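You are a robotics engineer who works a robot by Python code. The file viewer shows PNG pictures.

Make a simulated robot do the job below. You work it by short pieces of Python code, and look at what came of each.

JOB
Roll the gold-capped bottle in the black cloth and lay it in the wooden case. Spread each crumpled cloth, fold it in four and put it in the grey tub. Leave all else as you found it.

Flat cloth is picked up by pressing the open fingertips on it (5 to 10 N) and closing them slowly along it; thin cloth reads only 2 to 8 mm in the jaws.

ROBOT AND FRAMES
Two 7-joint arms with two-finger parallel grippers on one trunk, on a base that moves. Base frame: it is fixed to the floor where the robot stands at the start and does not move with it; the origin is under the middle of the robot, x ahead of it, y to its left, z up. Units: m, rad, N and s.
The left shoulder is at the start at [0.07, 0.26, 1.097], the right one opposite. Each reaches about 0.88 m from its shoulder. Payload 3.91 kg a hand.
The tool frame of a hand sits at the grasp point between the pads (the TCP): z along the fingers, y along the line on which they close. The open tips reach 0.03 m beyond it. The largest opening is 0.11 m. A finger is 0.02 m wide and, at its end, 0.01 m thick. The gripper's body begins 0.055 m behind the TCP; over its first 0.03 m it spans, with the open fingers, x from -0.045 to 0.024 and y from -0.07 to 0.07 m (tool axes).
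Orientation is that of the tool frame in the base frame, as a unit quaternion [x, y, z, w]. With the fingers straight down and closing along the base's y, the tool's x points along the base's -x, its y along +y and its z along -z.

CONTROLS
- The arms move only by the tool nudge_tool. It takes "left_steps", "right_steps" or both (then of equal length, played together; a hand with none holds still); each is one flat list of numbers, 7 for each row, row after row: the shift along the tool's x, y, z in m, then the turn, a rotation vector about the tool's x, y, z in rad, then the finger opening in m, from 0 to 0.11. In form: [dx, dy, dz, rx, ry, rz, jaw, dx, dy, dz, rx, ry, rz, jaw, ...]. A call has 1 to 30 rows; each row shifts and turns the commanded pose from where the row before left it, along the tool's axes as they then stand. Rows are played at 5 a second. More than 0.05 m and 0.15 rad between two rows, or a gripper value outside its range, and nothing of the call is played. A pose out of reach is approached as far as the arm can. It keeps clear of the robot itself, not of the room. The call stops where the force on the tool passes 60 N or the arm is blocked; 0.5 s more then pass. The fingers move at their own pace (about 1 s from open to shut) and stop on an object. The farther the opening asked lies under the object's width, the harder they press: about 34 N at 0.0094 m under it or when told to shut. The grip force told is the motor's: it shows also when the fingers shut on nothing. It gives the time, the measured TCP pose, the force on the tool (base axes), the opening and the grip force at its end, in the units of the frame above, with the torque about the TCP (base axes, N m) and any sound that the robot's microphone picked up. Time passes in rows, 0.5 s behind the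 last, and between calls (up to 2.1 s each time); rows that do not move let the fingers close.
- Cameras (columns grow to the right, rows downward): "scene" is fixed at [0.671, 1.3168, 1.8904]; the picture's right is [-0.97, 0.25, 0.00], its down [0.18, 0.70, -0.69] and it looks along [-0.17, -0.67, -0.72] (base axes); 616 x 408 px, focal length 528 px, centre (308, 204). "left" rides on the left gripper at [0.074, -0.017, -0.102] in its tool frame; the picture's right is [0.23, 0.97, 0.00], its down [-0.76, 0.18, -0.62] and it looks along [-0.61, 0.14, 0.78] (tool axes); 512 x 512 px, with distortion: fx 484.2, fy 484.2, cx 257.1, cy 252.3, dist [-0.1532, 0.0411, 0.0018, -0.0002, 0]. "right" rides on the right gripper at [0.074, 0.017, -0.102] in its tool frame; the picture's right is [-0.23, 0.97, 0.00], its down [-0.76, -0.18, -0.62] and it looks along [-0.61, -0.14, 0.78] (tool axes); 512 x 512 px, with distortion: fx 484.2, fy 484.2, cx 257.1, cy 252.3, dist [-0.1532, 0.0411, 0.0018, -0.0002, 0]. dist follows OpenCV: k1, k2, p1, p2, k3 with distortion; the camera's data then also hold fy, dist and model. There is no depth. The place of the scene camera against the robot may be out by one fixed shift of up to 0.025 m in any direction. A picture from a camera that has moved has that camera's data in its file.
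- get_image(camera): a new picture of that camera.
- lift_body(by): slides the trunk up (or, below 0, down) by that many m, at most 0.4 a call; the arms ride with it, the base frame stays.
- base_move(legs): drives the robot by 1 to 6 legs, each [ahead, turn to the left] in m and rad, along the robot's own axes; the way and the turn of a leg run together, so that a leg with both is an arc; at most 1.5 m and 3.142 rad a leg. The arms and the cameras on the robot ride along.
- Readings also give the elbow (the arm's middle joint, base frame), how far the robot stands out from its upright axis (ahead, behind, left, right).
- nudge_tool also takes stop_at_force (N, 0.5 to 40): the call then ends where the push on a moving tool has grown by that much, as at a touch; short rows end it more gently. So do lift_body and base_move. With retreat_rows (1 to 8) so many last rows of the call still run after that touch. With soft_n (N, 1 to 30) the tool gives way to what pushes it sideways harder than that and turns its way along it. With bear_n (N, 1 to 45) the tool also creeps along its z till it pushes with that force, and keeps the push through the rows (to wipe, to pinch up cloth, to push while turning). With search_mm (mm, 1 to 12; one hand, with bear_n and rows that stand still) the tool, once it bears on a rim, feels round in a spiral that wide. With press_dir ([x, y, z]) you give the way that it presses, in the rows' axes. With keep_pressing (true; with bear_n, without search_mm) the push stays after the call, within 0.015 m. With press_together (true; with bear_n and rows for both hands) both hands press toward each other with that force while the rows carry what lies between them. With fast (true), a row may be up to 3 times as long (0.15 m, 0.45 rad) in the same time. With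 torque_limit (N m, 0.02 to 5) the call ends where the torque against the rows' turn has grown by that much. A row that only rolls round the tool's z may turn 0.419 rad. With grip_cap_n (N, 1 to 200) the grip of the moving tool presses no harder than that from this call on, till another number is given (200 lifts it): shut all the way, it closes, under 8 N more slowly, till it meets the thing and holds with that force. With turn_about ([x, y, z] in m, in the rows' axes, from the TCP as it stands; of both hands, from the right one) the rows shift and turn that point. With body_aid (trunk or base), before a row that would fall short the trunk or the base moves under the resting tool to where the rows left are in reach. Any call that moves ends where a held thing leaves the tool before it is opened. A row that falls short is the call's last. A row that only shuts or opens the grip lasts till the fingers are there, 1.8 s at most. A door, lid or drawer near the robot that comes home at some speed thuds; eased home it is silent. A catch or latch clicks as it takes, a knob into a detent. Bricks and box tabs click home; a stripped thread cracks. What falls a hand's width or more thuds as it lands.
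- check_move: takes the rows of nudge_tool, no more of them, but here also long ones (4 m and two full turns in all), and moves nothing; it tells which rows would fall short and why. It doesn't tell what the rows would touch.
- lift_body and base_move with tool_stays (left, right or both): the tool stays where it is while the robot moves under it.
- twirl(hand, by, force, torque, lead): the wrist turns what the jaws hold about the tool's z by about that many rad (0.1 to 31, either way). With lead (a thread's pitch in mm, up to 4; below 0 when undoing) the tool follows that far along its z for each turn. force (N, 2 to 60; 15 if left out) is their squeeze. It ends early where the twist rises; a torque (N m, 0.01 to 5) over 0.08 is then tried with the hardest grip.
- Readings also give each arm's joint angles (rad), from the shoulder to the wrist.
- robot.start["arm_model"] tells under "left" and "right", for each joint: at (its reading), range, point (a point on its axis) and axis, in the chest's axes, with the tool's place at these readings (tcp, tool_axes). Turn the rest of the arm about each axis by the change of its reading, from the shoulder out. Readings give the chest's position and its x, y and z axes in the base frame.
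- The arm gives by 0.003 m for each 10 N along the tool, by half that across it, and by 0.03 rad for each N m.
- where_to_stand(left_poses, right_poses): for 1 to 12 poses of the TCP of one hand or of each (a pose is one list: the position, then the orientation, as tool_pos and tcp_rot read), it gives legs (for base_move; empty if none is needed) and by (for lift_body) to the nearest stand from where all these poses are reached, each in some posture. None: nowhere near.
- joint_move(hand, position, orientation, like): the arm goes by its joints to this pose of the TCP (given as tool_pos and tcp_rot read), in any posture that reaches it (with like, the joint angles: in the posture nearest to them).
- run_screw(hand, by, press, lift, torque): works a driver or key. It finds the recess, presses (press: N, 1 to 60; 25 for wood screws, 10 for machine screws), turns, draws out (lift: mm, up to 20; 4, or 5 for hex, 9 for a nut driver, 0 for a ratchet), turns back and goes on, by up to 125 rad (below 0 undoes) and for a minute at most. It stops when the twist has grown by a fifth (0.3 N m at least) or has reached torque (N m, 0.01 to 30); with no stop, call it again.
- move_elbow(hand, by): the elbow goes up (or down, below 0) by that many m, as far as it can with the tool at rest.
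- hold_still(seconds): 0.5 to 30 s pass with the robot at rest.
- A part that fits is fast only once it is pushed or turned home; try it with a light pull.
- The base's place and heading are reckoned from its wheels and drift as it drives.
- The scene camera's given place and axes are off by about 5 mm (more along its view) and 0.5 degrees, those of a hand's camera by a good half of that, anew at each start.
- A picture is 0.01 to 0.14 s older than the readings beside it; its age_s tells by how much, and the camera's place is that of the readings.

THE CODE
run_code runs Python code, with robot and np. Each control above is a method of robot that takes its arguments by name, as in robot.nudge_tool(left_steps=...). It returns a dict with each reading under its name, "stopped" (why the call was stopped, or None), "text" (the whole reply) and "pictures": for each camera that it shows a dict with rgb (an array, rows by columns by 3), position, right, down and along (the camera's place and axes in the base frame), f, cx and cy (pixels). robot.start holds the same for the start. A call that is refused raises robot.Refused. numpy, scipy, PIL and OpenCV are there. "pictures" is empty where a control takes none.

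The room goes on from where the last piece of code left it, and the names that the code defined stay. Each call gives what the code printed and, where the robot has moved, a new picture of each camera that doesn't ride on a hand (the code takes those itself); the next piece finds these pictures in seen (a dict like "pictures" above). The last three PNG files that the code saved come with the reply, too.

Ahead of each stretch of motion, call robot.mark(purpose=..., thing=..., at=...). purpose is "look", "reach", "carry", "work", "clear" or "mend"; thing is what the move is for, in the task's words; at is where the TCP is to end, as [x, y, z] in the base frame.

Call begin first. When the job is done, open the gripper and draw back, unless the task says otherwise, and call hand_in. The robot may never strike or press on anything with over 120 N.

Request:
begin()

```text
The code runs in /workdir/runs/start0.
time_s: 0.0
left_tool_pos: [0.195, 0.636, 1.0538]
left_tcp_rot: [0.0, 1.0, 0.0, 0.0]
left_force: [0.0, 0.0, 0.0]
left_torque: [0.0, 0.0, 0.0]
left_grip_width: 0.11
left_grasp_force: 0.1
left_joint angles: [2.508, 0.298, 1.405, 1.99, 0.96, 0.707, 2.114]
left_elbow: [0.275, 0.4, 1.384]
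right_tool_pos: [0.3164, 0.0127, 1.1437]
right_tcp_rot: [0.003, 1.0, 0.0, 0.0]
right_force: [0.0, 0.0, 0.0]
right_torque: [0.0, 0.0, 0.0]
right_grip_width: 0.11
right_grasp_force: 0.0
right_joint angles: [2.639, 0.051, -1.698, 1.927, -0.984, 0.953, -2.597]
right_elbow: [0.256, -0.249, 1.428]
trunk travel left (down, up): [-0.607, 0.333]
robot x, y, heading: [0.0002, -0.0005, -0.001]
stands out: [0.37, 0.28, 0.71, 0.32]
chest position: [0.0001, 0.0002, 1.097]
chest axes: [[1.0, 0.0, -0.0001], [0.0, 1.0, -0.0002], [0.0001, 0.0002, 1.0]]
at 0 s; pictures: scene
```

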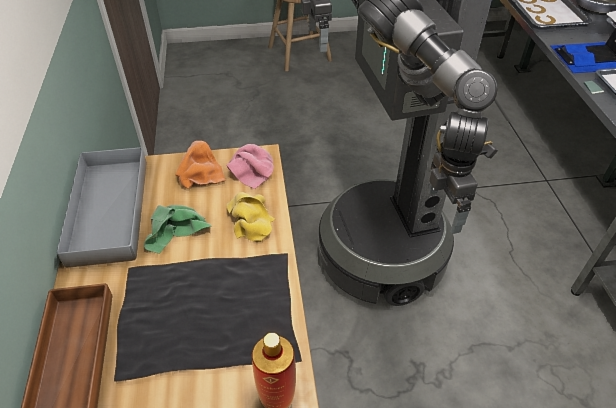

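```python
import numpy as np, cv2
from PIL import Image
print(robot.start.keys())
for k,v in robot.start.items():
    if k not in('pictures','text'): print(k, v)
P={}
for c in ['scene','left','right']:
    r=robot.get_image(camera=c)
    p=r['pictures'][c]; P[c]=p
    print(c,{k:v for k,v in p.items() if k!='rgb'})
im=Image.fromarray(P['scene']['rgb']).resize((616*3,408*3),Image.LANCZOS); im.save('s.png')
Image.fromarray(P['left']['rgb']).save('l.png');Image.fromarray(P['right']['rgb']).save('r.png')
```

```text
dict_keys(['stopped', 'text', 'time_s', 'left_tool_pos', 'left_tcp_rot', 'left_force', 'left_torque', 'left_grip_width', 'left_grasp_force', 'left_joint angles', 'left_elbow', 'right_tool_pos', 'right_tcp_rot', 'right_force', 'right_torque', 'right_grip_width', 'right_grasp_force', 'right_joint angles', 'right_elbow', 'trunk travel left (down, up)', 'robot x, y, heading', 'stands out', 'chest position', 'chest axes', 'pictures', 'arm_model'])
stopped None
time_s 0.0
left_tool_pos [0.195, 0.636, 1.0538]
left_tcp_rot [0.0, 1.0, 0.0, 0.0]
left_force [0.0, 0.0, 0.0]
left_torque [0.0, 0.0, 0.0]
left_grip_width 0.11
left_grasp_force 0.1
left_joint angles [2.508, 0.298, 1.405, 1.99, 0.96, 0.707, 2.114]
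left_elbow [0.275, 0.4, 1.384]
right_tool_pos [0.3164, 0.0127, 1.1437]
right_tcp_rot [0.003, 1.0, 0.0, 0.0]
right_force [0.0, 0.0, 0.0]
right_torque [0.0, 0.0, 0.0]
right_grip_width 0.11
right_grasp_force 0.0
right_joint angles [2.639, 0.051, -1.698, 1.927, -0.984, 0.953, -2.597]
right_elbow [0.256, -0.249, 1.428]
trunk travel left (down, up) [-0.607, 0.333]
robot x, y, heading [0.0002, -0.0005, -0.001]
stands out [0.37, 0.28, 0.71, 0.32]
chest position [0.0001, 0.0002, 1.097]
chest axes [[1.0, 0.0, -0.0001], [0.0, 1.0, -0.0002], [0.0001, 0.0002, 1.0]]
arm_model {'left': {'at': [2.50786, 0.29793, 1.40482, 1.98968, 0.95941, 0.70633, 2.11342], 'range': [[-1.15192, 2.96706], [-0.40143, 2.56563], [-2.56563, 2.56563], [0.03491, 2.51327], [-1.46608, 1.46608], [-2.00713, 2.00713], [-3.00197, 3.00197]], 'point': [[0.0699, 0.1876, 0.0001], [0.0699, 0.2599, 0.0001], [0.1342, 0.2932, 0.0876], [0.2746, 0.4002, 0.2875], [0.1688, 0.5926, 0.2062], [0.1948, 0.6356, 0.1472], [0.1948, 0.6356, 0.0922]], 'axis': [[0.0, -1.0, -0.0002], [-0.8058, -0.0001, 0.5921], [-0.566, -0.2934, -0.7704], [-0.766, -0.1581, 0.623], [-0.3932, -0.6515, -0.6488], [-0.8561, 0.5169, -0.0002], [0.0001, 0.0004, 1.0]], 'slides': [False, False, False, False, False, False, False], 'tcp': [0.1948, 0.6356, -0.0428], 'tool_axes': [[-1.0, 0.0005, 0.0001], [0.0005, 1.0, -0.0004], [-0.0001, -0.0004, -1.0]]}, 'right': {'at': [2.63946, 0.05149, -1.69768, 1.92719, -0.98419, 0.95225, -2.59705], 'range': [[-1.15192, 2.96706], [-0.40143, 2.56563], [-2.56563, 2.56563], [0.03491, 2.51327], [-1.46608, 1.46608], [-2.00713, 2.00713], [-3.00197, 3.00197]], 'point': [[0.0699, -0.188, 0.0], [0.0699, -0.2604, 0.0], [0.1244, -0.2662, 0.0994], [0.2559, -0.2492, 0.3308], [0.2619, -0.0204, 0.2817], [0.3161, 0.0121, 0.2368], [0.3161, 0.0121,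 0.1818]], 'axis': [[0.0, -1.0, -0.0002], [0.8766, 0.0001, -0.4811], [0.4805, -0.0516, 0.8755], [-0.8665, 0.1262, 0.483], [0.4976, 0.2972, 0.8149], [-0.5135, 0.8581, 0.0005], [0.0001, 0.0007, -1.0]], 'slides': [False, False, False, False, False, False, False], 'tcp': [0.3161, 0.0122, 0.0468], 'tool_axes': [[-1.0, 0.0052, -0.0001], [0.0052, 1.0, 0.0007], [0.0001, 0.0007, -1.0]]}}
scene {'position': array([0.671 , 1.3168, 1.8904]), 'right': array([-0.9678,  0.2516,  0.    ]), 'down': array([ 0.1823,  0.7012, -0.6892]), 'along': array([-0.1734, -0.6671, -0.7245]), 'f': 528.2, 'cx': 308.0, 'cy': 204.0, 'age_s': 0.028}
left {'position': array([0.1225, 0.6185, 1.1554]), 'right': array([-2.264e-01,  9.741e-01, -1.000e-04]), 'down': array([0.7616, 0.1771, 0.6234]), 'along': array([ 0.6072,  0.1411, -0.7819]), 'f': 484.2, 'cx': 257.1, 'cy': 252.3, 'fy': 484.2, 'dist': array([-0.1532,  0.0411,  0.0018, -0.0002,  0.    ]), 'model': 'radial', 'age_s': 0.036}
right {'position': array([0.2427, 0.0306, 1.2462]), 'right': array([0.2325, 0.9725, 0.0013]), 'down': array([ 0.7603, -0.1826,  0.6235]), 'along': array([ 0.6065, -0.144 , -0.7819]), 'f': 484.2, 'cx': 257.1, 'cy': 252.3, 'fy': 484.2, 'dist': array([-0.1532,  0.0411,  0.0018, -0.0002,  0.    ]), 'model': 'radial', 'age_s': 0.023}
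at 0 s; pictures: s.png, l.png, r.png
```

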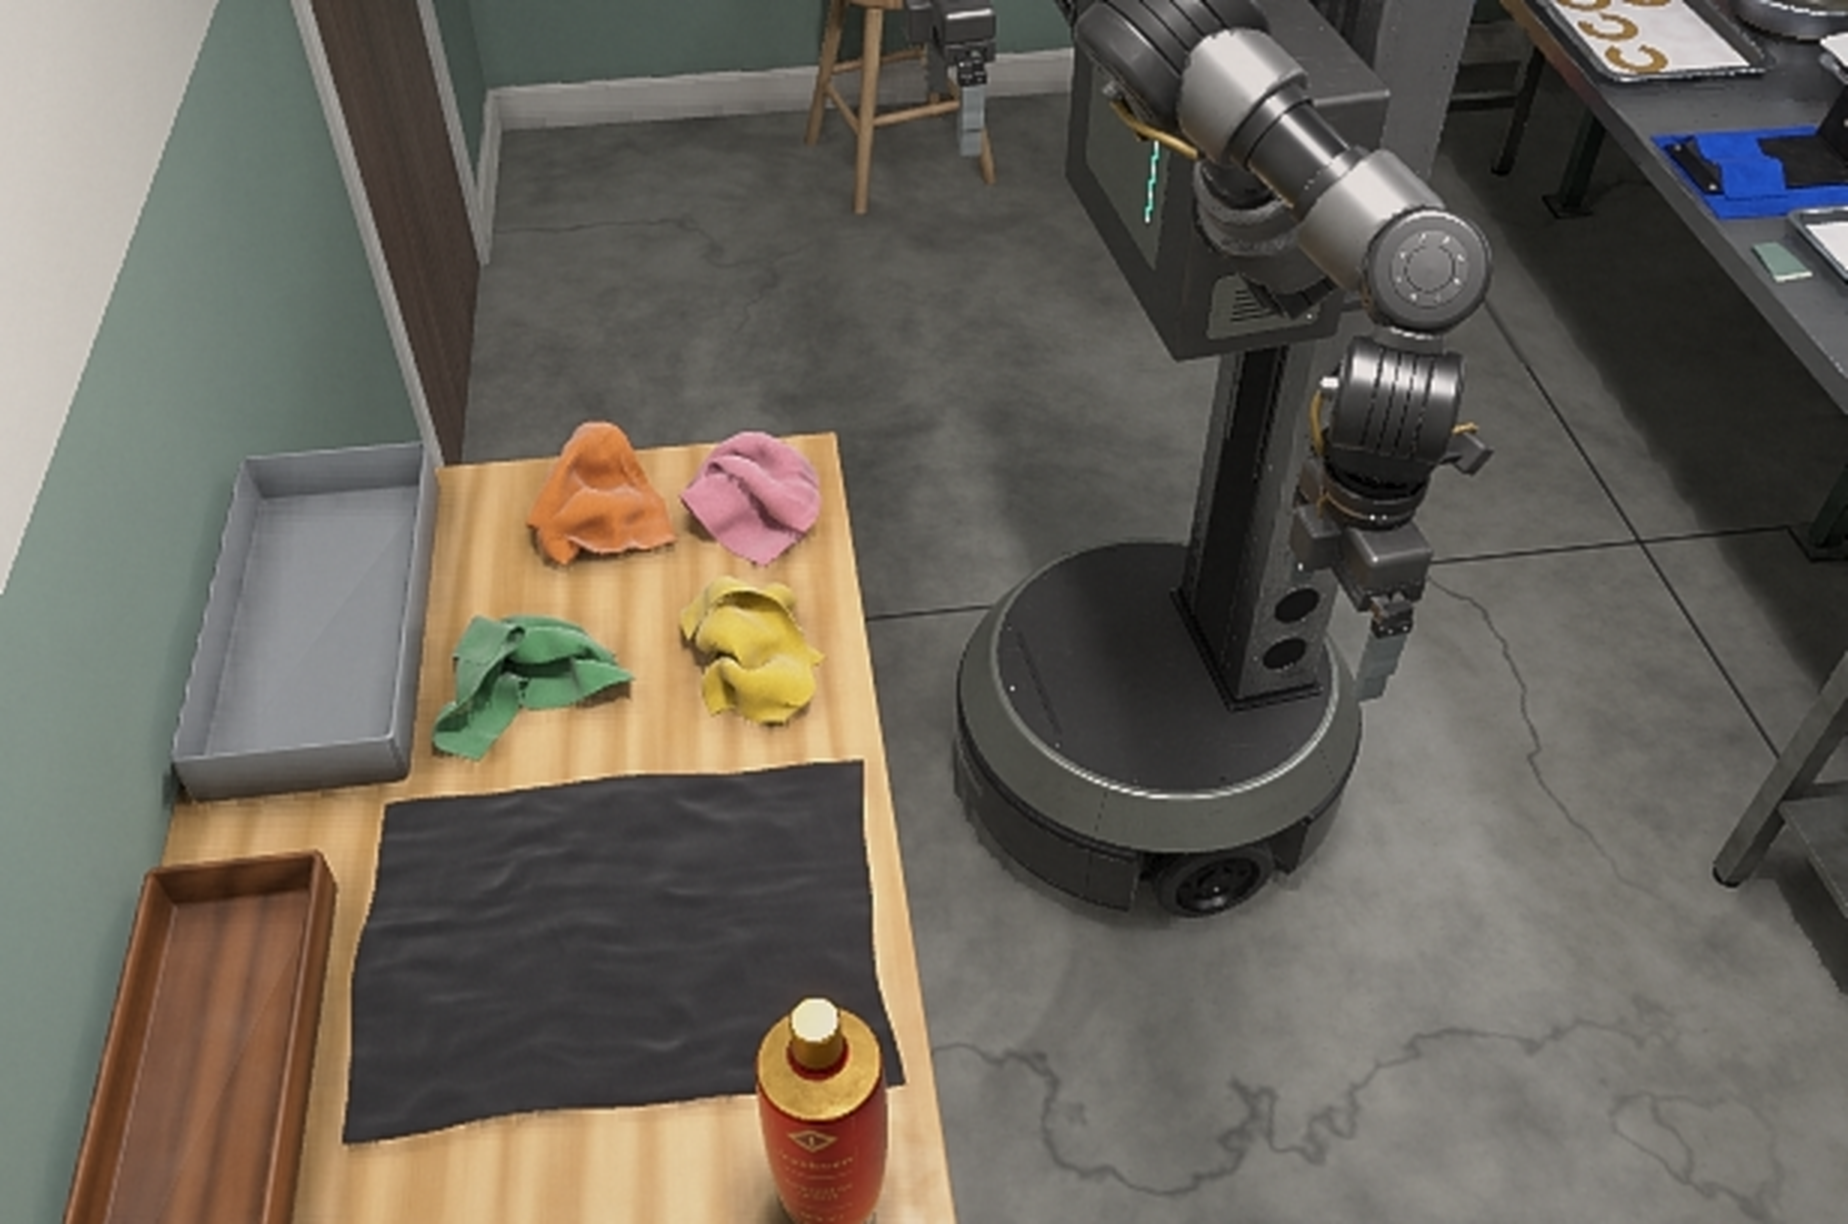

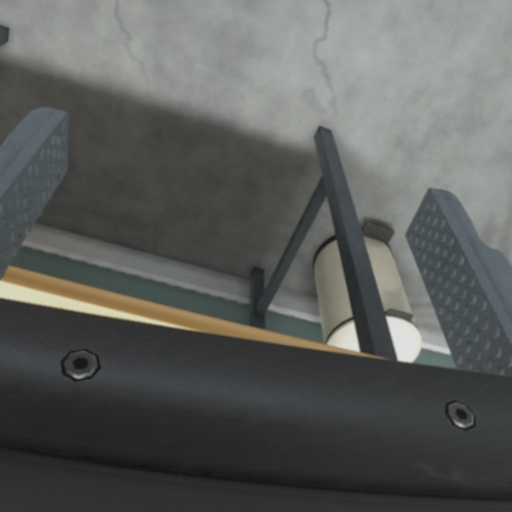

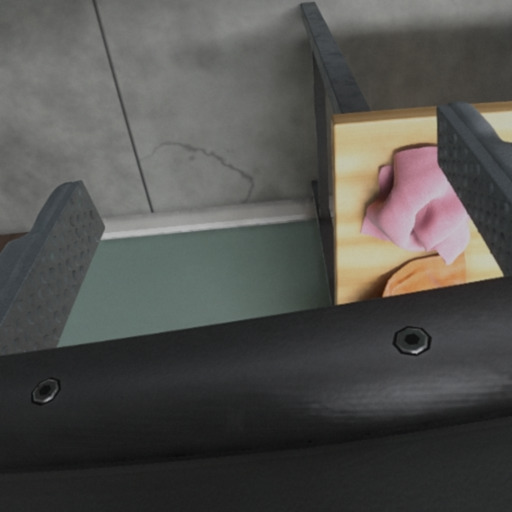

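```python
from scipy.spatial.transform import Rotation as Rot
def ray(p,u,v):
    if 'dist' in p:
        K=np.array([[p['f'],0,p['cx']],[0,p['fy'],p['cy']],[0,0,1]])
        x,y=cv2.undistortPointsIter(np.array([[[u,v]]],float),K,np.array(p['dist']),None,None,(3,100,1e-9))[0,0]
    else: x,y=(u-p['cx'])/p['f'],(v-p['cy'])/p['f']
    d=np.array(p['right'])*x+np.array(p['down'])*y+np.array(p['along'])
    return np.array(p['position']),d/np.linalg.norm(d)
def onz(p,u,v,z):
    o,d=ray(p,u,v); return o+d*(z-o[2])/d[2]
def tri(*obs):
    A=np.zeros((3,3));b=np.zeros(3);rs=[ray(*o) for o in obs]
    for o,d in rs:
        M=np.eye(3)-np.outer(d,d);A+=M;b+=M@o
    X=np.linalg.solve(A,b)
    return X,[float(np.linalg.norm(np.cross(X-o,d))) for o,d in rs]
def proj(p,X):
    X=np.asarray(X,float); q=X-np.array(p['position'])
    z=q@p['along']; x=q@p['right']/z; y=q@p['down']/z
    if 'dist' in p:
        k1,k2,p1,p2,k3=p['dist']; r2=x*x+y*y; s=1+k1*r2+k2*r2*r2
        x,y=x*s+2*p1*x*y+p2*(r2+2*x*x), y*s+p1*(r2+2*y*y)+2*p2*x*y
    return np.stack([p['f']*x+p['cx'],p.get('fy',p['f'])*y+p['cy']],-1)
def crop(p,u0,v0,u1,v1,s,name,grid=10):
    im=Image.fromarray(p['rgb']).crop((u0,v0,u1,v1)).resize(((u1-u0)*s,(v1-v0)*s),Image.BICUBIC)
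    a=np.array(im)
    if grid:
        for u in range((u0//grid+1)*grid,u1,grid):
            x=int((u-u0+.5)*s); cv2.line(a,(x,0),(x,8),(255,255,0),1); cv2.putText(a,str(u),(x-12,20),0,0.4,(255,255,0),1)
        for v in range((v0//grid+1)*grid,v1,grid):
            y=int((v-v0+.5)*s); cv2.line(a,(0,y),(8,y),(255,255,0),1); cv2.putText(a,str(v),(10,y+4),0,0.4,(255,255,0),1)
    Image.fromarray(a).save(name)
def s3(u,v): return (u+.5)/3-.5,(v+.5)/3-.5
S=P['scene']
print(tri((S,*s3(835,433)),(P['right'],335,123)))
print(tri((S,*s3(835,433)),(P['right'],335,114)))
crop(S,140,130,300,270,8,'a.png');crop(P['right'],312,90,512,310,5,'b.png',20)
crop(S,20,240,330,408,5,'c.png',20)
```

```text
(array([0.43977245, 0.05888843, 0.82128715]), [0.0013753746782874082, 0.0013753746782872243])
(array([0.43606178, 0.05876554, 0.81836898]), [0.005396315482800683, 0.00539631548280072])
at 0 s; pictures: a.png, b.png, c.png
```

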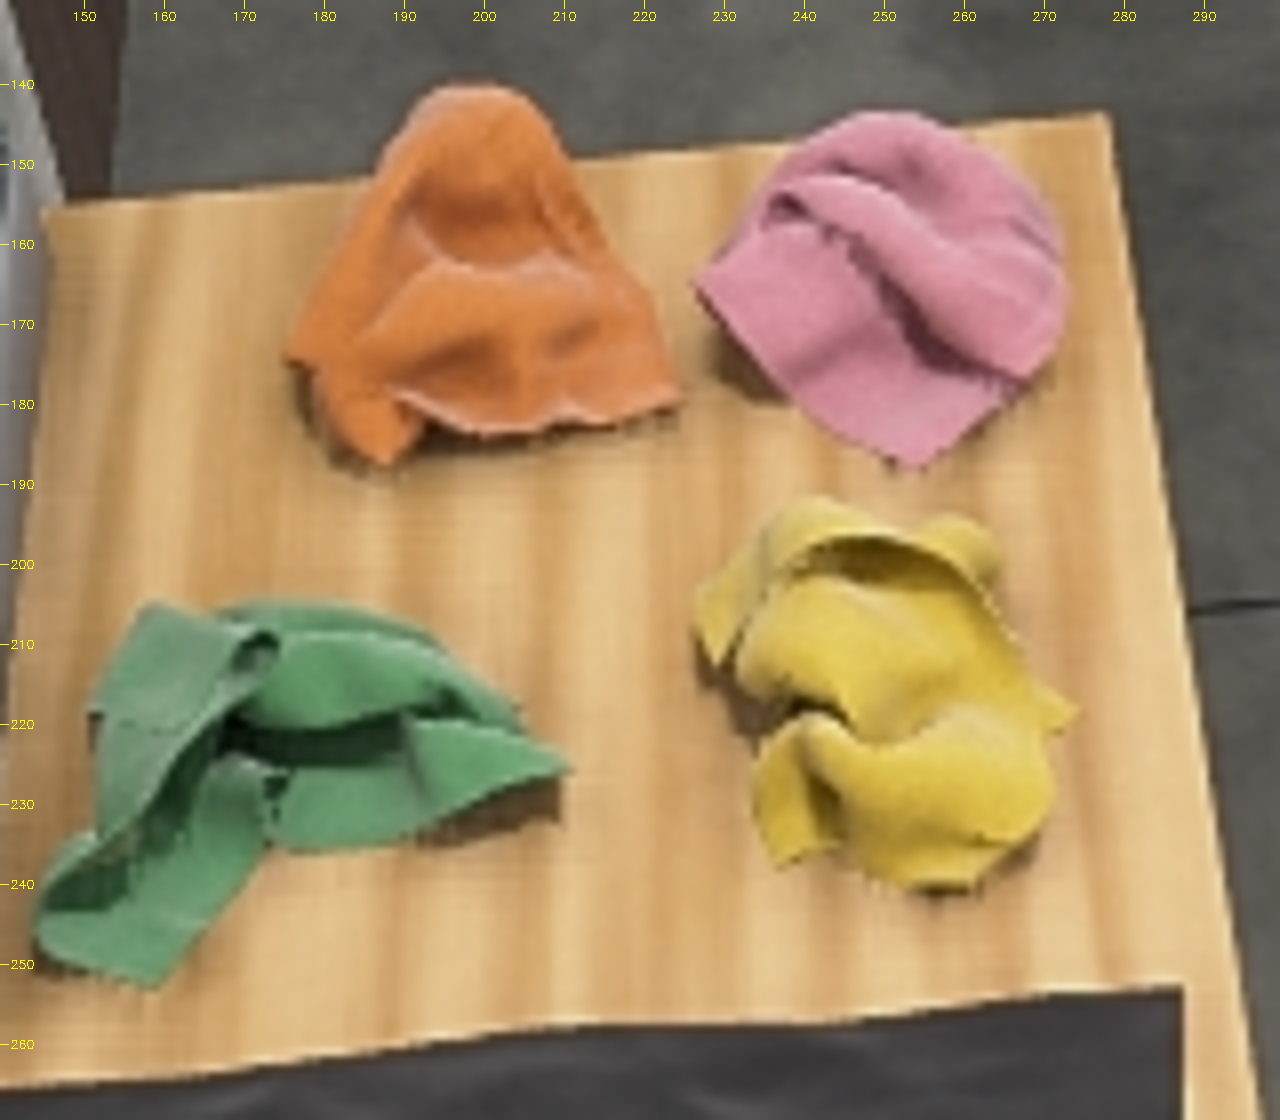

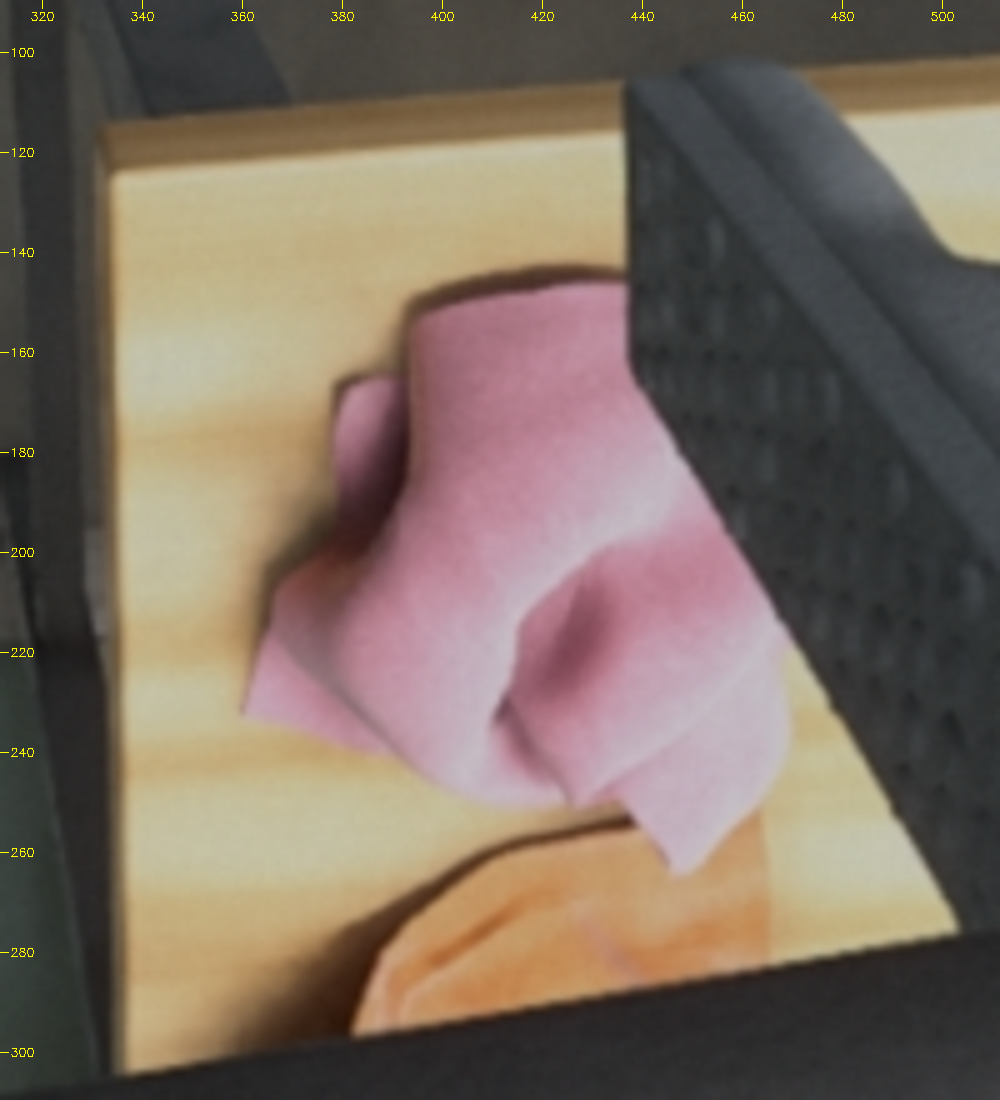

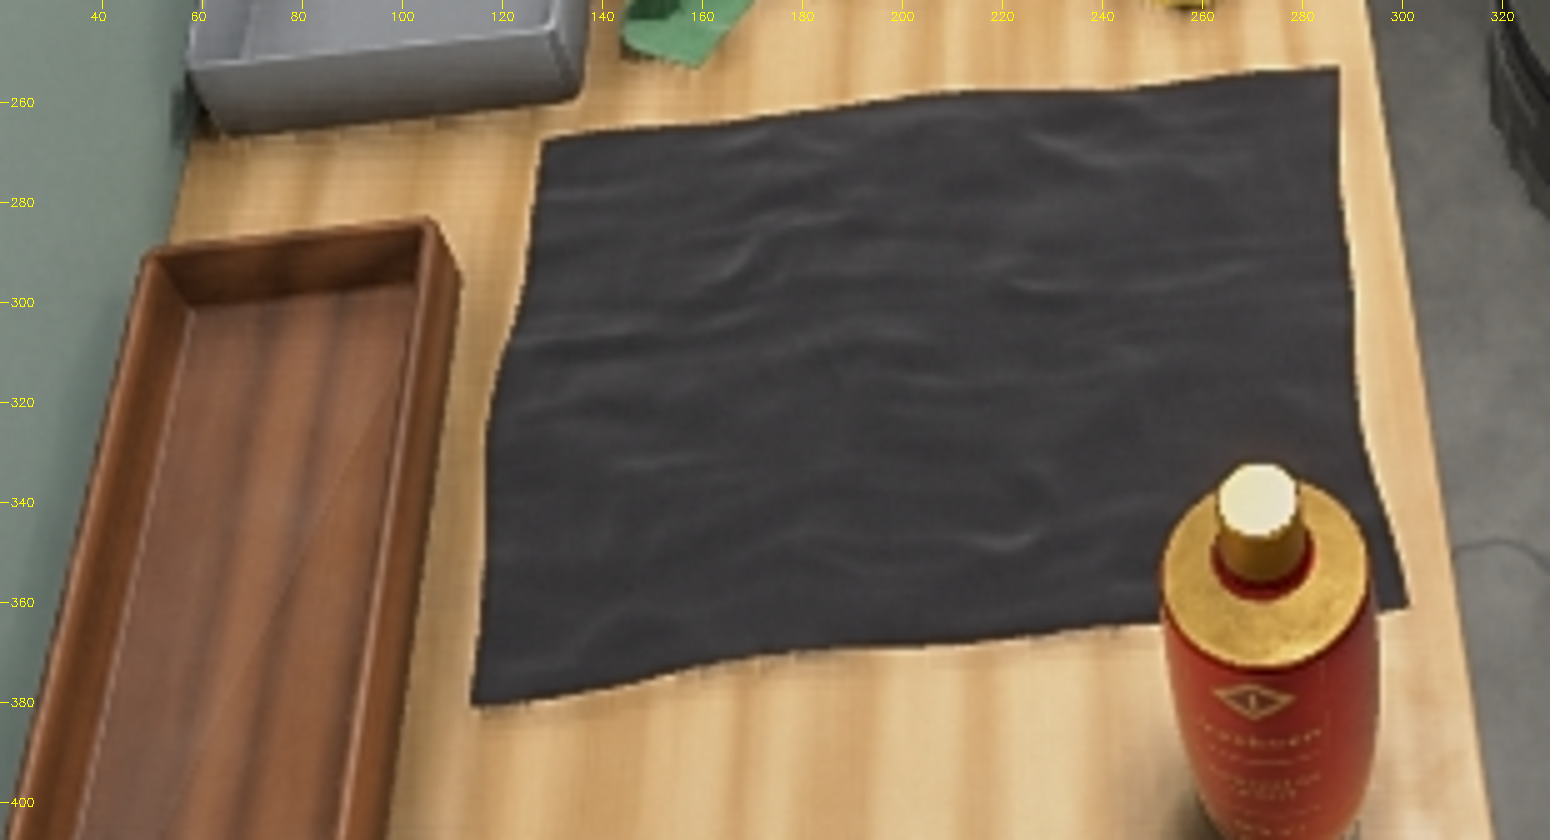

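```python
ZT=0.82
def topview(p,z,x0,x1,y0,y1,res,name,gs=0.05,ret=False):
    # picture: up = +x, left = +y
    xs=np.arange(x1,x0,-res); ys=np.arange(y1,y0,-res)
    X=np.stack(np.broadcast_arrays(xs[:,None],ys[None,:],np.full((1,1),z)),-1)
    uv=proj(p,X).astype(np.float32)
    if 'dist' in p:
        q=X-p['position']; zz=q@p['along']; rr=np.hypot(q@p['right'],q@p['down'])/np.maximum(zz,1e-6)
        uv[(zz<=0)|(rr>1.1)]=-10
    a=cv2.remap(p['rgb'],uv[...,0],uv[...,1],cv2.INTER_CUBIC)
    b=a.copy()
    if gs:
      for x in np.arange(np.ceil(x0/gs)*gs,x1,gs):
        r=int(round((x1-x)/res)); cv2.line(b,(0,r),(a.shape[1],r),(0,255,255),1)
      for y in np.arange(np.ceil(y0/gs)*gs,y1,gs):
        c=int(round((y1-y)/res)); cv2.line(b,(c,0),(c,a.shape[0]),(0,255,255),1)
      b=cv2.addWeighted(a,.75,b,.25,0)
      for x in np.arange(np.ceil(x0/gs)*gs,x1,gs): cv2.putText(b,'%.2f'%x,(2,int(round((x1-x)/res))-2),0,0.45,(0,255,255),1)
      for y in np.arange(np.ceil(y0/gs)*gs,y1,gs): cv2.putText(b,'%.2f'%y,(int(round((y1-y)/res))-15,12),0,0.45,(0,255,255),1)
    if ret: return b
    Image.fromarray(b).save(name)
topview(S,ZT,0.35,1.2,-0.05,1.1,0.0008,'a.png')
for n,uv in dict(bl1=(287,253),bl2=(128,268),bl3=(114,380.5),bl4=(301,361)).items(): print(n,onz(S,*uv,ZT))
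for z in [.82,.86,.88,.9]:
    print(z,[onz(S,*uv,z).round(3) for uv in [(49,290),(106,284),(58,253),(131,245),(81,152),(140,148)]])
print(onz(S,111,296,ZT),onz(S,65,266,ZT),onz(S,135,259,ZT))
for z in [1.0,1.05,1.1,1.15]: print(z,onz(S,271,339,z),onz(S,272.5,354,z))
print(onz(S,276,404,ZT))
```

```text
bl1 [0.51078538 0.48585988 0.82      ]
bl2 [0.90746008 0.43203481 0.82      ]
bl3 [0.94339268 0.72801158 0.82      ]
bl4 [0.54846577 0.78466941 0.82      ]
0.82 [array([1.094, 0.452, 0.82 ]), array([0.961, 0.468, 0.82 ]), array([1.08 , 0.338, 0.82 ]), array([0.898, 0.358, 0.82 ]), array([ 1.037, -0.059,  0.82 ]), array([ 0.86 , -0.033,  0.82 ])]
0.86 [array([1.078, 0.484, 0.86 ]), array([0.95, 0.5 , 0.86]), array([1.065, 0.374, 0.86 ]), array([0.89 , 0.394, 0.86 ]), array([ 1.023, -0.008,  0.86 ]), array([0.853, 0.017, 0.86 ])]
0.88 [array([1.071, 0.5  , 0.88 ]), array([0.944, 0.516, 0.88 ]), array([1.057, 0.393, 0.88 ]), array([0.885, 0.412, 0.88 ]), array([1.017, 0.018, 0.88 ]), array([0.85 , 0.043, 0.88 ])]
0.9 [array([1.063, 0.516, 0.9  ]), array([0.939, 0.532, 0.9  ]), array([1.05 , 0.411, 0.9  ]), array([0.881, 0.43 , 0.9  ]), array([1.01 , 0.043, 0.9  ]), array([0.846, 0.068, 0.9  ])]
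[0.94895756 0.50715763 0.82      ] [1.06072224 0.38575634 0.82      ] [0.88953032 0.40740753 0.82      ]
1.0 [0.61265834 0.81704439 1.        ] [0.61624913 0.84763261 1.        ]
1.05 [0.61593449 0.84510794 1.05      ] [0.61932364 0.87397849 1.05      ]
1.1 [0.61921064 0.87317148 1.1       ] [0.62239815 0.90032437 1.1       ]
1.15 [0.62248679 0.90123503 1.15      ] [0.62547266 0.92667024 1.15      ]
[0.62131676 0.86403503 0.82      ]
at 0 s; pictures: a.png
```

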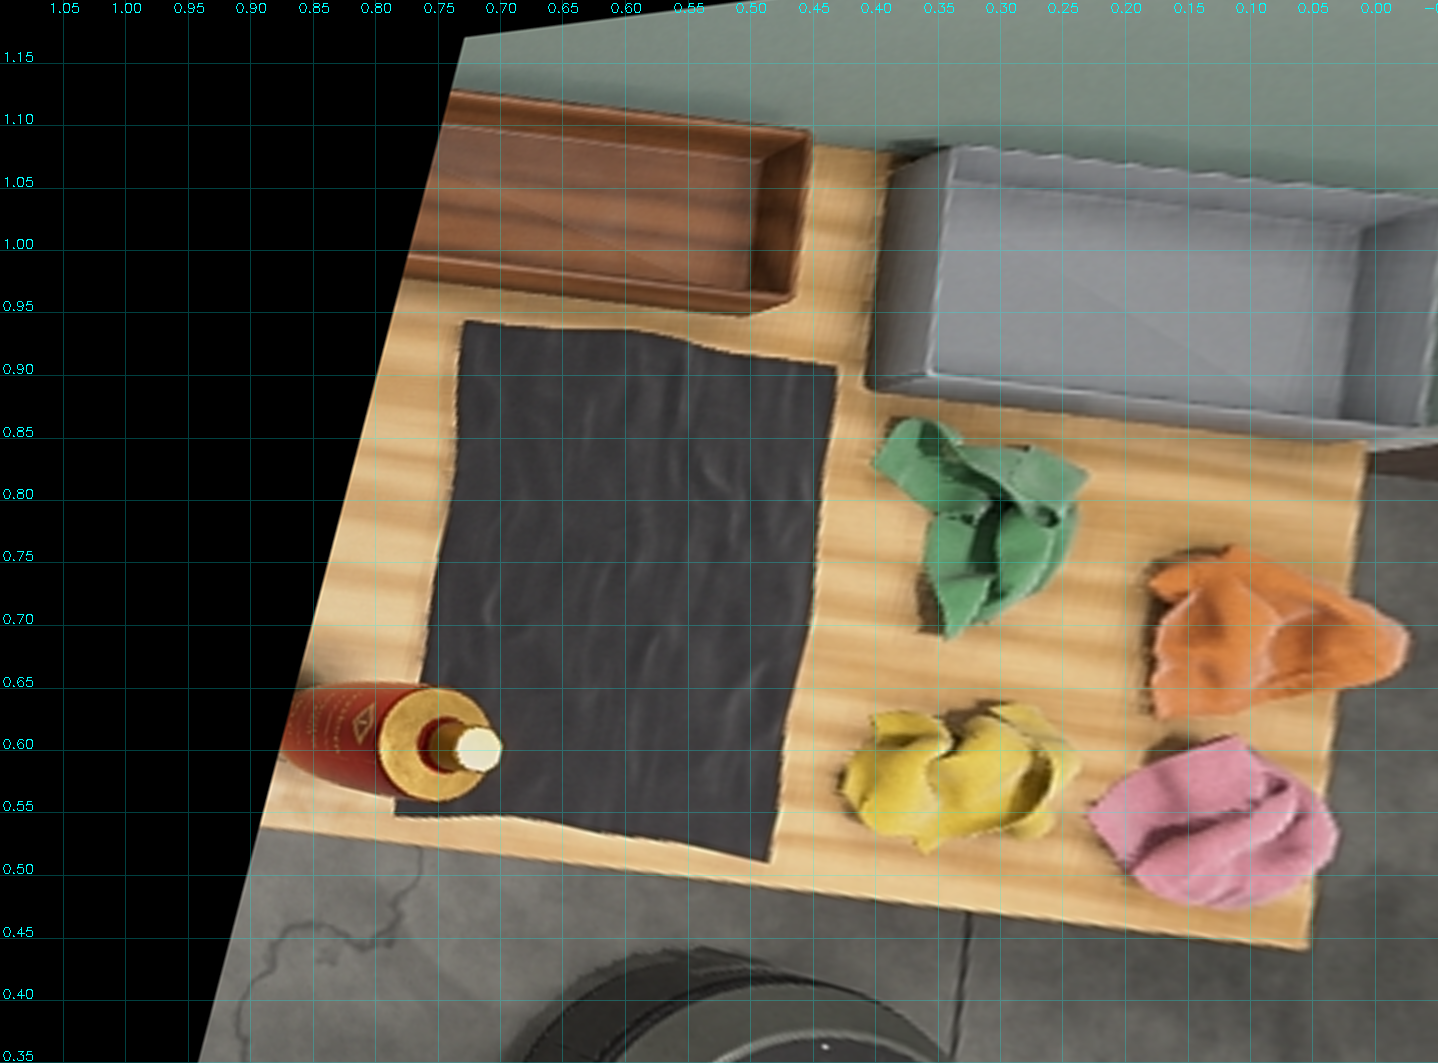

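```python
L=P['left'];Rr=P['right']
print('leg foot left end',onz(L,323,128,0),'rear',onz(L,258,268,0),' right end foot',onz(Rr,309,4,0))
print('front edge (right cam)',onz(Rr,335,124,ZT),onz(Rr,510,111,ZT),onz(Rr,337,303,ZT))
print('front edge (left cam)',onz(L,0,281,ZT),onz(L,180,326,ZT))
print('front edge (scene)',onz(S,278,143.5,ZT),onz(S,317.5,407,ZT))
for y in (.15,.17,.19): 
    for uv in [(1180,358),(1340,335),(1388,93)]:
        o,d=ray(S,*s3(*uv)); print(y,(o+d*(y-o[1])/d[1]).round(3),end=' ')
    print()
for uv in [(1068,178),(1075,45)]:
    o,d=ray(S,*s3(*uv)); print((o+d*(-.17-o[1])/d[1]).round(3))
print('bench',[onz(S,*s3(*uv),.85).round(2) for uv in [(1540,30),(1848,390)]],'foot',onz(S,*s3(1722,882),0),onz(S,*s3(1815,545),0),onz(S,*s3(1565,208),0))
print('wall foot',onz(L,25,226,0),onz(L,250,281,0),onz(Rr,104,220,0),onz(Rr,310,198,0))
```

```text
leg foot left end [ 5.84426084e-01  8.99223535e-01 -2.22044605e-16] rear [1.08037955 0.84399148 0.        ]  right end foot [0.49286264 0.10116783 0.        ]
front edge (right cam) [0.44001883 0.0594097  0.82      ] [0.46116431 0.2278355  0.82      ] [0.67425897 0.02950764 0.82      ]
front edge (left cam) [0.47413644 0.44321168 0.82      ] [0.49393463 0.62439445 0.82      ]
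front edge (scene) [0.44000574 0.05381795 0.82      ] [0.54036761 0.89152187 0.82      ]
0.15 [0.105 0.15  0.922] 0.15 [-0.068  0.15   0.918] 0.15 [-0.06   0.15   1.184] 
0.17 [0.115 0.17  0.939] 0.17 [-0.056  0.17   0.935] 0.17 [-0.047  0.17   1.197] 
0.19 [0.125 0.19  0.955] 0.19 [-0.043  0.19   0.951] 0.19 [-0.035  0.19   1.209] 
[ 0.119 -0.17   0.939]
[ 0.122 -0.17   1.097]
bench [array([-0.69, -0.51,  0.85]), array([-0.59,  0.29,  0.85])] foot [-7.42531926e-01  3.69870547e-01 -2.22044605e-16] [-1.30065342e+00 -1.95352758e-01 -2.22044605e-16] [-1.43494897 -1.25049326  0.        ]
wall foot [1.07887548 0.11920991 0.        ] [1.13944996 0.83147067 0.        ] [ 0.96813283 -0.64048064  0.        ] [1.04183372 0.00613616 0.        ]
at 0 s; pictures: none, as the robot has not moved
```

```python
TH=-0.119
U=np.array([np.cos(TH),np.sin(TH),0]);V=np.array([-np.sin(TH),np.cos(TH),0]);Z=np.array([0,0,1.])
O=np.array([0.44,0.056,0.0])
def W(u,v,h): return O+U*u+V*v+Z*(ZT+h)
def T(X):
    X=np.asarray(X,float); return np.array([(X-O)@U,(X-O)@V,X[2]-ZT])
def D(a): return U*a[0]+V*a[1]+Z*a[2]
R0=Rot.from_quat([0,1,0,0])
def ori(yaw=0,pitch=0,roll=0):
    # degrees, table frame. yaw about z (0: closing along v, camera toward the robot); pitch>0: fingers point forward (+u); roll>0: fingers point to +v
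    return Rot.from_rotvec(U*np.radians(roll))*Rot.from_rotvec(-V*np.radians(pitch))*Rot.from_rotvec(Z*(np.radians(yaw)+TH))*R0
AM=robot.start['arm_model']
def fk(h,q):
    m=AM[h]; R=np.eye(3);t=np.zeros(3);pts=[];axs=[]
    for i in range(7):
        p=R@np.array(m['point'][i])+t; a=R@np.array(m['axis'][i]); a/=np.linalg.norm(a)
        pts.append(p);axs.append(a)
        Ri=Rot.from_rotvec(a*(q[i]-m['at'][i])).as_matrix()
        R=Ri@R; t=Ri@(t-p)+p
    return R@np.array(m['tcp'])+t, R@np.array(m['tool_axes']).T, np.array(pts),np.array(axs)
from scipy.optimize import least_squares
def ik(h,pos,Rm,q0,w=0.002):
    rg=np.array(AM[h]['range']);lo=rg[:,0]+.04;hi=rg[:,1]-.04
    q0=np.clip(q0,lo+1e-3,hi-1e-3)
    def f(q):
        p,R,_,_=fk(h,q); return np.r_[p-pos,0.2*Rot.from_matrix(R@Rm.T).as_rotvec(),w*(q-q0)]
    s=least_squares(f,q0,bounds=(lo,hi),max_nfev=60)
    return s.x,np.linalg.norm(s.fun[:6])
def reach(h,uvh,R,stand,cz,q0=None):
    Rb=Rot.from_rotvec(Z*TH).as_matrix(); c=W(stand[0],stand[1],0);c[2]=cz
    return ik(h,Rb.T@(W(*uvh)-c),Rb.T@R.as_matrix(),np.array(AM[h]['at']) if q0 is None else q0)
qn={'left':np.array([1.5,0.6,1.0,1.5,0.5,0.8,1.0]),'right':np.array([1.5,0.6,-1.0,1.5,-0.5,0.8,-1.0])}
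tests=[('left',(.52,.68,.06),ori(90,15)),('left',(.52,.68,.06),ori(-90,15)),('right',(.49,.1,.05),ori(0,20)),('right',(.49,.3,.05),ori(0,20)),('left',(.04,.66,.03),ori(0)),('right',(.04,.48,.03),ori(0)),('right',(.08,.12,.04),ori(0)),
 ('left',(.082,.83,.12),ori(90,0,-70)),('left',(.082,.83,.12),ori(-90,0,-70)),('left',(.18,.58,.05),ori(90,-35)),('left',(.18,.58,.05),ori(90,35)),('left',(.18,.58,.05),ori(-90,-35)),('left',(.18,.58,.05),ori(-90,35))]
for stand,cz in [((-.25,.52),1.097),((-.25,.52),1.2),((-.22,.52),1.2)]:
    print(stand,cz)
    for h,p,R in tests:
        q,e=reach(h,p,R,stand,cz); q2,e2=reach(h,p,R,stand,cz,qn[h])
        print(' ',h,p,(R.as_matrix()[:,0]).round(1),round(e,3),q.round(1),round(e2,3),q2.round(1))
```

```text
(-0.25, 0.52) 1.097
  left (0.52, 0.68, 0.06) [-0.1 -1.   0. ] 0.335 [ 1.9 -0.2  2.5  2.   1.4 -1.   3. ] 0.001 [ 1.7 -0.1 -2.5  0.5 -0.9  0.7 -2.2]
  left (0.52, 0.68, 0.06) [0.1 1.  0. ] 0.0 [ 1.7 -0.2  2.5  0.5  0.9  0.8  2.5] 0.0 [ 1.7 -0.2  2.5  0.5  0.9  0.8  2.5]
  right (0.49, 0.1, 0.05) [-0.9  0.1 -0.3] 0.161 [ 2.   0.4 -2.5  1.5 -0.9 -0.2 -3. ] 0.122 [ 1.4  0.5 -2.5  0.1  0.7  1.4 -3. ]
  right (0.49, 0.3, 0.05) [-0.9  0.1 -0.3] 0.098 [ 2.   0.1 -2.5  1.4 -0.7  0.  -3. ] 0.098 [ 2.   0.1 -2.5  1.4 -0.7  0.  -3. ]
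  left (0.04, 0.66, 0.03) [-1.   0.1  0. ] 0.105 [ 2.1 -0.4  2.5  2.5  1.   0.1  2.9] 0.105 [ 2.1 -0.4  2.5  2.5  1.   0.1  2.9]
  right (0.04, 0.48, 0.03) [-1.   0.1  0. ] 0.0 [ 2.1 -0.1 -2.   2.4 -0.9  0.  -2.3] 0.0 [ 1.8 -0.  -1.7  2.4 -1.3  0.  -2.3]
  right (0.08, 0.12, 0.04) [-1.   0.1  0. ] 0.071 [ 2.   0.9 -2.1  2.5 -1.4  0.  -3. ] 0.071 [ 2.   0.9 -2.1  2.5 -1.4  0.  -3. ]
  left (0.082, 0.83, 0.12) [-0.  -0.3  0.9] 0.173 [1.9 0.6 2.1 2.5 1.4 0.7 3. ] 0.222 [1.  0.1 1.3 2.5 0.  2.  1. ]
  left (0.082, 0.83, 0.12) [ 0.   0.3 -0.9] 0.0 [2.2 0.5 2.4 2.2 1.4 0.8 1.1] 0.0 [2.2 0.5 2.3 2.2 1.4 0.8 1.1]
  left (0.18, 0.58, 0.05) [-0.1 -1.   0. ] 0.349 [ 1.8 -0.1  2.5  2.5  1.4 -0.4  3. ] 0.061 [ 1.6 -0.1 -2.5  1.   1.4  2.   0.4]
  left (0.18, 0.58, 0.05) [-0.1 -1.   0. ] 0.243 [ 2.  -0.1  2.5  2.5  1.4 -0.5  3. ] 0.243 [ 2.  -0.1  2.5  2.5  1.4 -0.5  3. ]
  left (0.18, 0.58, 0.05) [0.1 1.  0. ] 0.111 [ 1.9 -0.4  2.5  1.5  1.4  0.7  2.4] 0.111 [ 1.9 -0.4  2.5  1.5  1.4  0.7  2.4]
  left (0.18, 0.58, 0.05) [0.1 1.  0. ] 0.134 [ 2.  -0.4  2.5  2.5  1.4 -0.6  0.9] 0.134 [ 2.  -0.4  2.5  2.5  1.4 -0.6  0.9]
(-0.25, 0.52) 1.2
  left (0.52, 0.68, 0.06) [-0.1 -1.   0. ] 0.337 [ 1.7 -0.2  2.5  1.9  1.4 -1.2  3. ] 0.186 [ 1.4  0.1 -2.5  0.1  1.4  2.  -0.2]
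  left (0.52, 0.68, 0.06) [0.1 1.  0. ] 0.001 [ 1.5 -0.2  2.5  0.3  0.7  0.7  2.5] 0.001 [ 1.5 -0.2  2.5  0.3  0.8  0.7  2.5]
  right (0.49, 0.1, 0.05) [-0.9  0.1 -0.3] 0.163 [ 1.8  0.4 -2.5  1.4 -0.8 -0.3 -3. ] 0.13 [ 1.3  0.5 -2.5  0.1  0.7  1.2 -3. ]
  right (0.49, 0.3, 0.05) [-0.9  0.1 -0.3] 0.103 [ 1.8  0.1 -2.5  1.3 -0.7 -0.1 -3. ] 0.103 [ 1.8  0.1 -2.5  1.3 -0.7 -0.1 -3. ]
  left (0.04, 0.66, 0.03) [-1.   0.1  0. ] 0.088 [ 1.7 -0.4  2.5  2.5  1.2 -0.4  2.7] 0.088 [ 1.7 -0.4  2.5  2.5  1.2 -0.4  2.7]
  right (0.04, 0.48, 0.03) [-1.   0.1  0. ] 0.0 [ 1.8 -0.2 -2.2  2.3 -0.9 -0.2 -2.4] 0.0 [ 1.6 -0.1 -1.9  2.3 -1.3 -0.2 -2.4]
  right (0.08, 0.12, 0.04) [-1.   0.1  0. ] 0.059 [ 1.7  0.9 -2.2  2.5 -1.4 -0.4 -3. ] 0.059 [ 1.7  0.9 -2.2  2.5 -1.4 -0.4 -3. ]
  left (0.082, 0.83, 0.12) [-0.  -0.3  0.9] 0.153 [1.6 0.7 2.4 2.5 1.4 0.4 3. ] 0.286 [0.8 0.  1.3 2.5 0.  2.  0.8]
  left (0.082, 0.83, 0.12) [ 0.   0.3 -0.9] 0.0 [1.8 0.6 2.5 2.1 1.4 0.6 1. ] 0.0 [1.8 0.6 2.5 2.1 1.4 0.6 1. ]
  left (0.18, 0.58, 0.05) [-0.1 -1.   0. ] 0.331 [ 1.6 -0.1  2.5  2.5  1.4 -0.5  3. ] 0.066 [ 1.3 -0.1 -2.5  0.6  1.4  2.   0.3]
  left (0.18, 0.58, 0.05) [-0.1 -1.   0. ] 0.242 [ 1.8 -0.2  2.5  2.5  1.4 -0.6  3. ] 0.242 [ 1.8 -0.2  2.5  2.5  1.4 -0.6  3. ]
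  left (0.18, 0.58, 0.05) [0.1 1.  0. ] 0.083 [ 1.6 -0.4  2.5  1.1  1.4  0.7  2.7] 0.083 [ 1.6 -0.4  2.5  1.1  1.4  0.7  2.7]
  left (0.18, 0.58, 0.05) [0.1 1.  0. ] 0.136 [ 1.8 -0.4  2.5  2.4  1.4 -0.8  0.9] 0.136 [ 1.8 -0.4  2.5  2.4  1.4 -0.8  0.9]
(-0.22, 0.52) 1.2
  left (0.52, 0.68, 0.06) [-0.1 -1.   0. ] 0.323 [ 1.7 -0.2  2.5  2.   1.4 -1.1  3. ] 0.168 [ 1.4  0.1 -2.5  0.1  1.4  2.  -0.2]
  left (0.52, 0.68, 0.06) [0.1 1.  0. ] 0.0 [ 1.7 -0.3  2.4  0.8  0.8  0.4  2.4] 0.0 [ 1.7 -0.3  2.5  0.8  0.7  0.5  2.3]
  right (0.49, 0.1, 0.05) [-0.9  0.1 -0.3] 0.154 [ 1.8  0.4 -2.5  1.5 -0.9 -0.4 -3. ] 0.127 [ 1.3  0.5 -2.5  0.1  0.8  1.3 -3. ]
  right (0.49, 0.3, 0.05) [-0.9  0.1 -0.3] 0.091 [ 1.8  0.1 -2.5  1.4 -0.7 -0.1 -3. ] 0.091 [ 1.8  0.1 -2.5  1.4 -0.7 -0.1 -3. ]
  left (0.04, 0.66, 0.03) [-1.   0.1  0. ] 0.093 [ 1.7 -0.4  2.5  2.5  1.2 -0.4  2.7] 0.093 [ 1.7 -0.4  2.5  2.5  1.2 -0.4  2.7]
  right (0.04, 0.48, 0.03) [-1.   0.1  0. ] 0.0 [ 1.8 -0.3 -2.2  2.3 -0.9 -0.3 -2.3] 0.0 [ 1.5 -0.1 -1.9  2.3 -1.3 -0.3 -2.2]
  right (0.08, 0.12, 0.04) [-1.   0.1  0. ] 0.059 [ 1.6  0.9 -2.2  2.5 -1.4 -0.4 -3. ] 0.059 [ 1.6  0.9 -2.2  2.5 -1.4 -0.4 -3. ]
  left (0.082, 0.83, 0.12) [-0.  -0.3  0.9] 0.137 [1.6 0.7 2.4 2.5 1.4 0.5 3. ] 0.267 [0.7 0.1 1.3 2.5 0.  2.  0.7]
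  left (0.082, 0.83, 0.12) [ 0.   0.3 -0.9] 0.0 [1.8 0.6 2.5 2.1 1.4 0.6 0.9] 0.0 [1.8 0.6 2.5 2.1 1.4 0.6 0.9]
  left (0.18, 0.58, 0.05) [-0.1 -1.   0. ] 0.323 [ 1.6 -0.1  2.5  2.5  1.4 -0.5  3. ] 0.081 [ 1.3 -0.1 -2.5  0.7  1.4  2.   0.3]
  left (0.18, 0.58, 0.05) [-0.1 -1.   0. ] 0.24 [ 1.8 -0.1  2.5  2.5  1.4 -0.6  3. ] 0.24 [ 1.8 -0.1  2.5  2.5  1.4 -0.6  3. ]
  left (0.18, 0.58, 0.05) [0.1 1.  0. ] 0.097 [ 1.6 -0.4  2.5  1.2  1.4  0.7  2.6] 0.097 [ 1.6 -0.4  2.5  1.2  1.4  0.7  2.6]
  left (0.18, 0.58, 0.05) [0.1 1.  0. ] 0.137 [ 1.8 -0.4  2.5  2.5  1.4 -0.7  0.9] 0.137 [ 1.8 -0.4  2.5  2.5  1.4 -0.7  0.9]
at 0 s; pictures: none, as the robot has not moved
```

```python
import time
def rodr(a,t):
    K=np.array([[0,-a[2],a[1]],[a[2],0,-a[0]],[-a[1],a[0],0]]); return np.eye(3)+np.sin(t)*K+(1-np.cos(t))*K@K
MM={h:dict(p=np.array(AM[h]['point']),a=np.array(AM[h]['axis'])/np.linalg.norm(AM[h]['axis'],axis=1)[:,None],at=np.array(AM[h]['at']),tcp=np.array(AM[h]['tcp']),R=Rot.from_matrix(np.array(AM[h]['tool_axes']).T).as_matrix(),rg=np.array(AM[h]['range'])) for h in AM}
def fk(h,q):
    m=MM[h];R=np.eye(3);t=np.zeros(3);pts=np.zeros((7,3));axs=np.zeros((7,3))
    for i in range(7):
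        p=R@m['p'][i]+t;a=R@m['a'][i];pts[i]=p;axs[i]=a
        Ri=rodr(a,q[i]-m['at'][i]);R=Ri@R;t=Ri@(t-p)+p
    return R@m['tcp']+t,R@m['R'],pts,axs
def ik(h,pos,Rm,q0,it=60,mid=0.05):
    rg=MM[h]['rg'];lo=rg[:,0]+.05;hi=rg[:,1]-.05;q=np.clip(np.array(q0,float),lo,hi);c=(lo+hi)/2;hw=(hi-lo)/2
    for k in range(it):
        p,R,pts,axs=fk(h,q)
        e=np.r_[pos-p,0.25*cv2.Rodrigues(Rm@R.T)[0].ravel()]
        n=np.linalg.norm(e)
        if n<2e-4 and k>it//3: break
        J=np.vstack([np.cross(axs,p-pts).T,0.25*axs.T])
        free=np.ones(7)
        for _ in range(3):
            Jf=J*free; Ji=Jf.T@np.linalg.inv(Jf@Jf.T+4e-4*np.eye(6))
            g=-mid*((q-c)/hw)**5*free*(k<it//3)*4
            dq=Ji@(e*min(1,0.1/max(n,1e-9)))+g-Ji@(Jf@g)
            bad=((q+dq<lo)|(q+dq>hi))&(free>0)
            if not bad.any(): break
            q=np.where(bad,np.clip(q+dq,lo,hi),q); free[bad]=0
        q=np.clip(q+dq*free,lo,hi)
    p,R,pts,axs=fk(h,q)
    return q,float(np.linalg.norm(np.r_[pos-p,0.25*cv2.Rodrigues(Rm@R.T)[0].ravel()]))
def tochest(uvh,R,stand,cz):
    Rb=Rot.from_rotvec(Z*TH).as_matrix(); c=W(stand[0],stand[1],0);c[2]=cz
    return Rb.T@(W(*uvh)-c),Rb.T@R.as_matrix()
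rng=np.random.default_rng(0)
def allik(h,uvh,R,stand,cz,n=10):
    p,Rm=tochest(uvh,R,stand,cz);rg=MM[h]['rg'];out=[]
    for i in range(n):
        q,e=ik(h,p,Rm,rg[:,0]+(rg[:,1]-rg[:,0])*(.15+.7*rng.random(7)))
        if e<2e-3 and all(np.abs(q-o).max()>.6 for o in out): out.append(q)
    return out
print(fk('left',np.zeros(7))[:3])
t=time.time()
for cz in (1.1,1.35):
  for pos in [(.18,.62,.03)]:
    for yaw in (0,-90,180,90):
        print(cz,pos,yaw)
        for q in allik('left',pos,ori(yaw),(-.25,.52),cz): print('    ',q.round(1),fk('left',q)[2][3].round(2))
print(time.time()-t)
```

```text
(array([ 0.07004712,  0.26010626, -0.87789442]), array([[-9.99999993e-01, -2.60018717e-05,  1.11161760e-04],
       [-2.59749600e-05,  9.99999970e-01,  2.42089657e-04],
       [-1.11168051e-04,  2.42086768e-04, -9.99999965e-01]]), array([[ 6.99000000e-02,  1.87600000e-01,  1.00000000e-04],
       [ 6.98914374e-02,  2.59899995e-01,  1.26112197e-04],
       [ 6.98875751e-02,  2.59899710e-01, -1.13450426e-01],
       [ 1.00980690e-01,  2.59886231e-01, -3.78317162e-01],
       [ 6.99895320e-02,  2.59967953e-01, -6.10396096e-01],
       [ 7.00341859e-02,  2.60012921e-01, -6.87894457e-01],
       [ 7.00186288e-02,  2.60019573e-01, -7.42894454e-01]]))
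1.1 (0.18, 0.62, 0.03) 0
     [ 2.   0.2 -2.1  2.1 -1.   0.1 -2.9] [0.42 0.31 0.13]
1.1 (0.18, 0.62, 0.03) -90
     [ 1.9  0.2 -2.   2.1 -1.1  0.1  1.8] [0.43 0.32 0.11]
1.1 (0.18, 0.62, 0.03) 180
     [ 1.9  0.2 -2.   2.1 -1.1  0.1  0.2] [0.43 0.32 0.11]
1.1 (0.18, 0.62, 0.03) 90
     [ 1.9  0.2 -2.   2.1 -1.1  0.1 -1.3] [0.43 0.32 0.11]
1.35 (0.18, 0.62, 0.03) 0
     [ 1.1  0.2 -1.7  1.6 -1.3 -0.4  2.9] [ 0.4   0.32 -0.17]
     [ 0.3  0.1 -0.9  1.6  1.  -1.9 -0.1] [ 0.21  0.27 -0.35]
1.35 (0.18, 0.62, 0.03) -90
     [ 0.1 -0.1 -0.4  1.7 -0.1 -1.9 -1.1] [ 0.15  0.22 -0.37]
     [ 1.2  0.2 -1.9  1.6 -1.2 -0.4  1.4] [ 0.41  0.32 -0.15]
1.35 (0.18, 0.62, 0.03) 180
     [ 0.4  0.1 -1.   1.6  1.1 -2.   3. ] [ 0.22  0.27 -0.35]
     [ 1.2  0.2 -2.   1.6 -1.1 -0.3 -0.2] [ 0.42  0.31 -0.13]
1.35 (0.18, 0.62, 0.03) 90
     [ 0.3  0.1 -0.8  1.7  0.9 -1.9  1.5] [ 0.2   0.27 -0.36]
     [ 1.3  0.2 -2.   1.6 -1.1 -0.3 -1.7] [ 0.42  0.31 -0.13]
0.7478480339050293
at 0 s; pictures: none, as the robot has not moved
```

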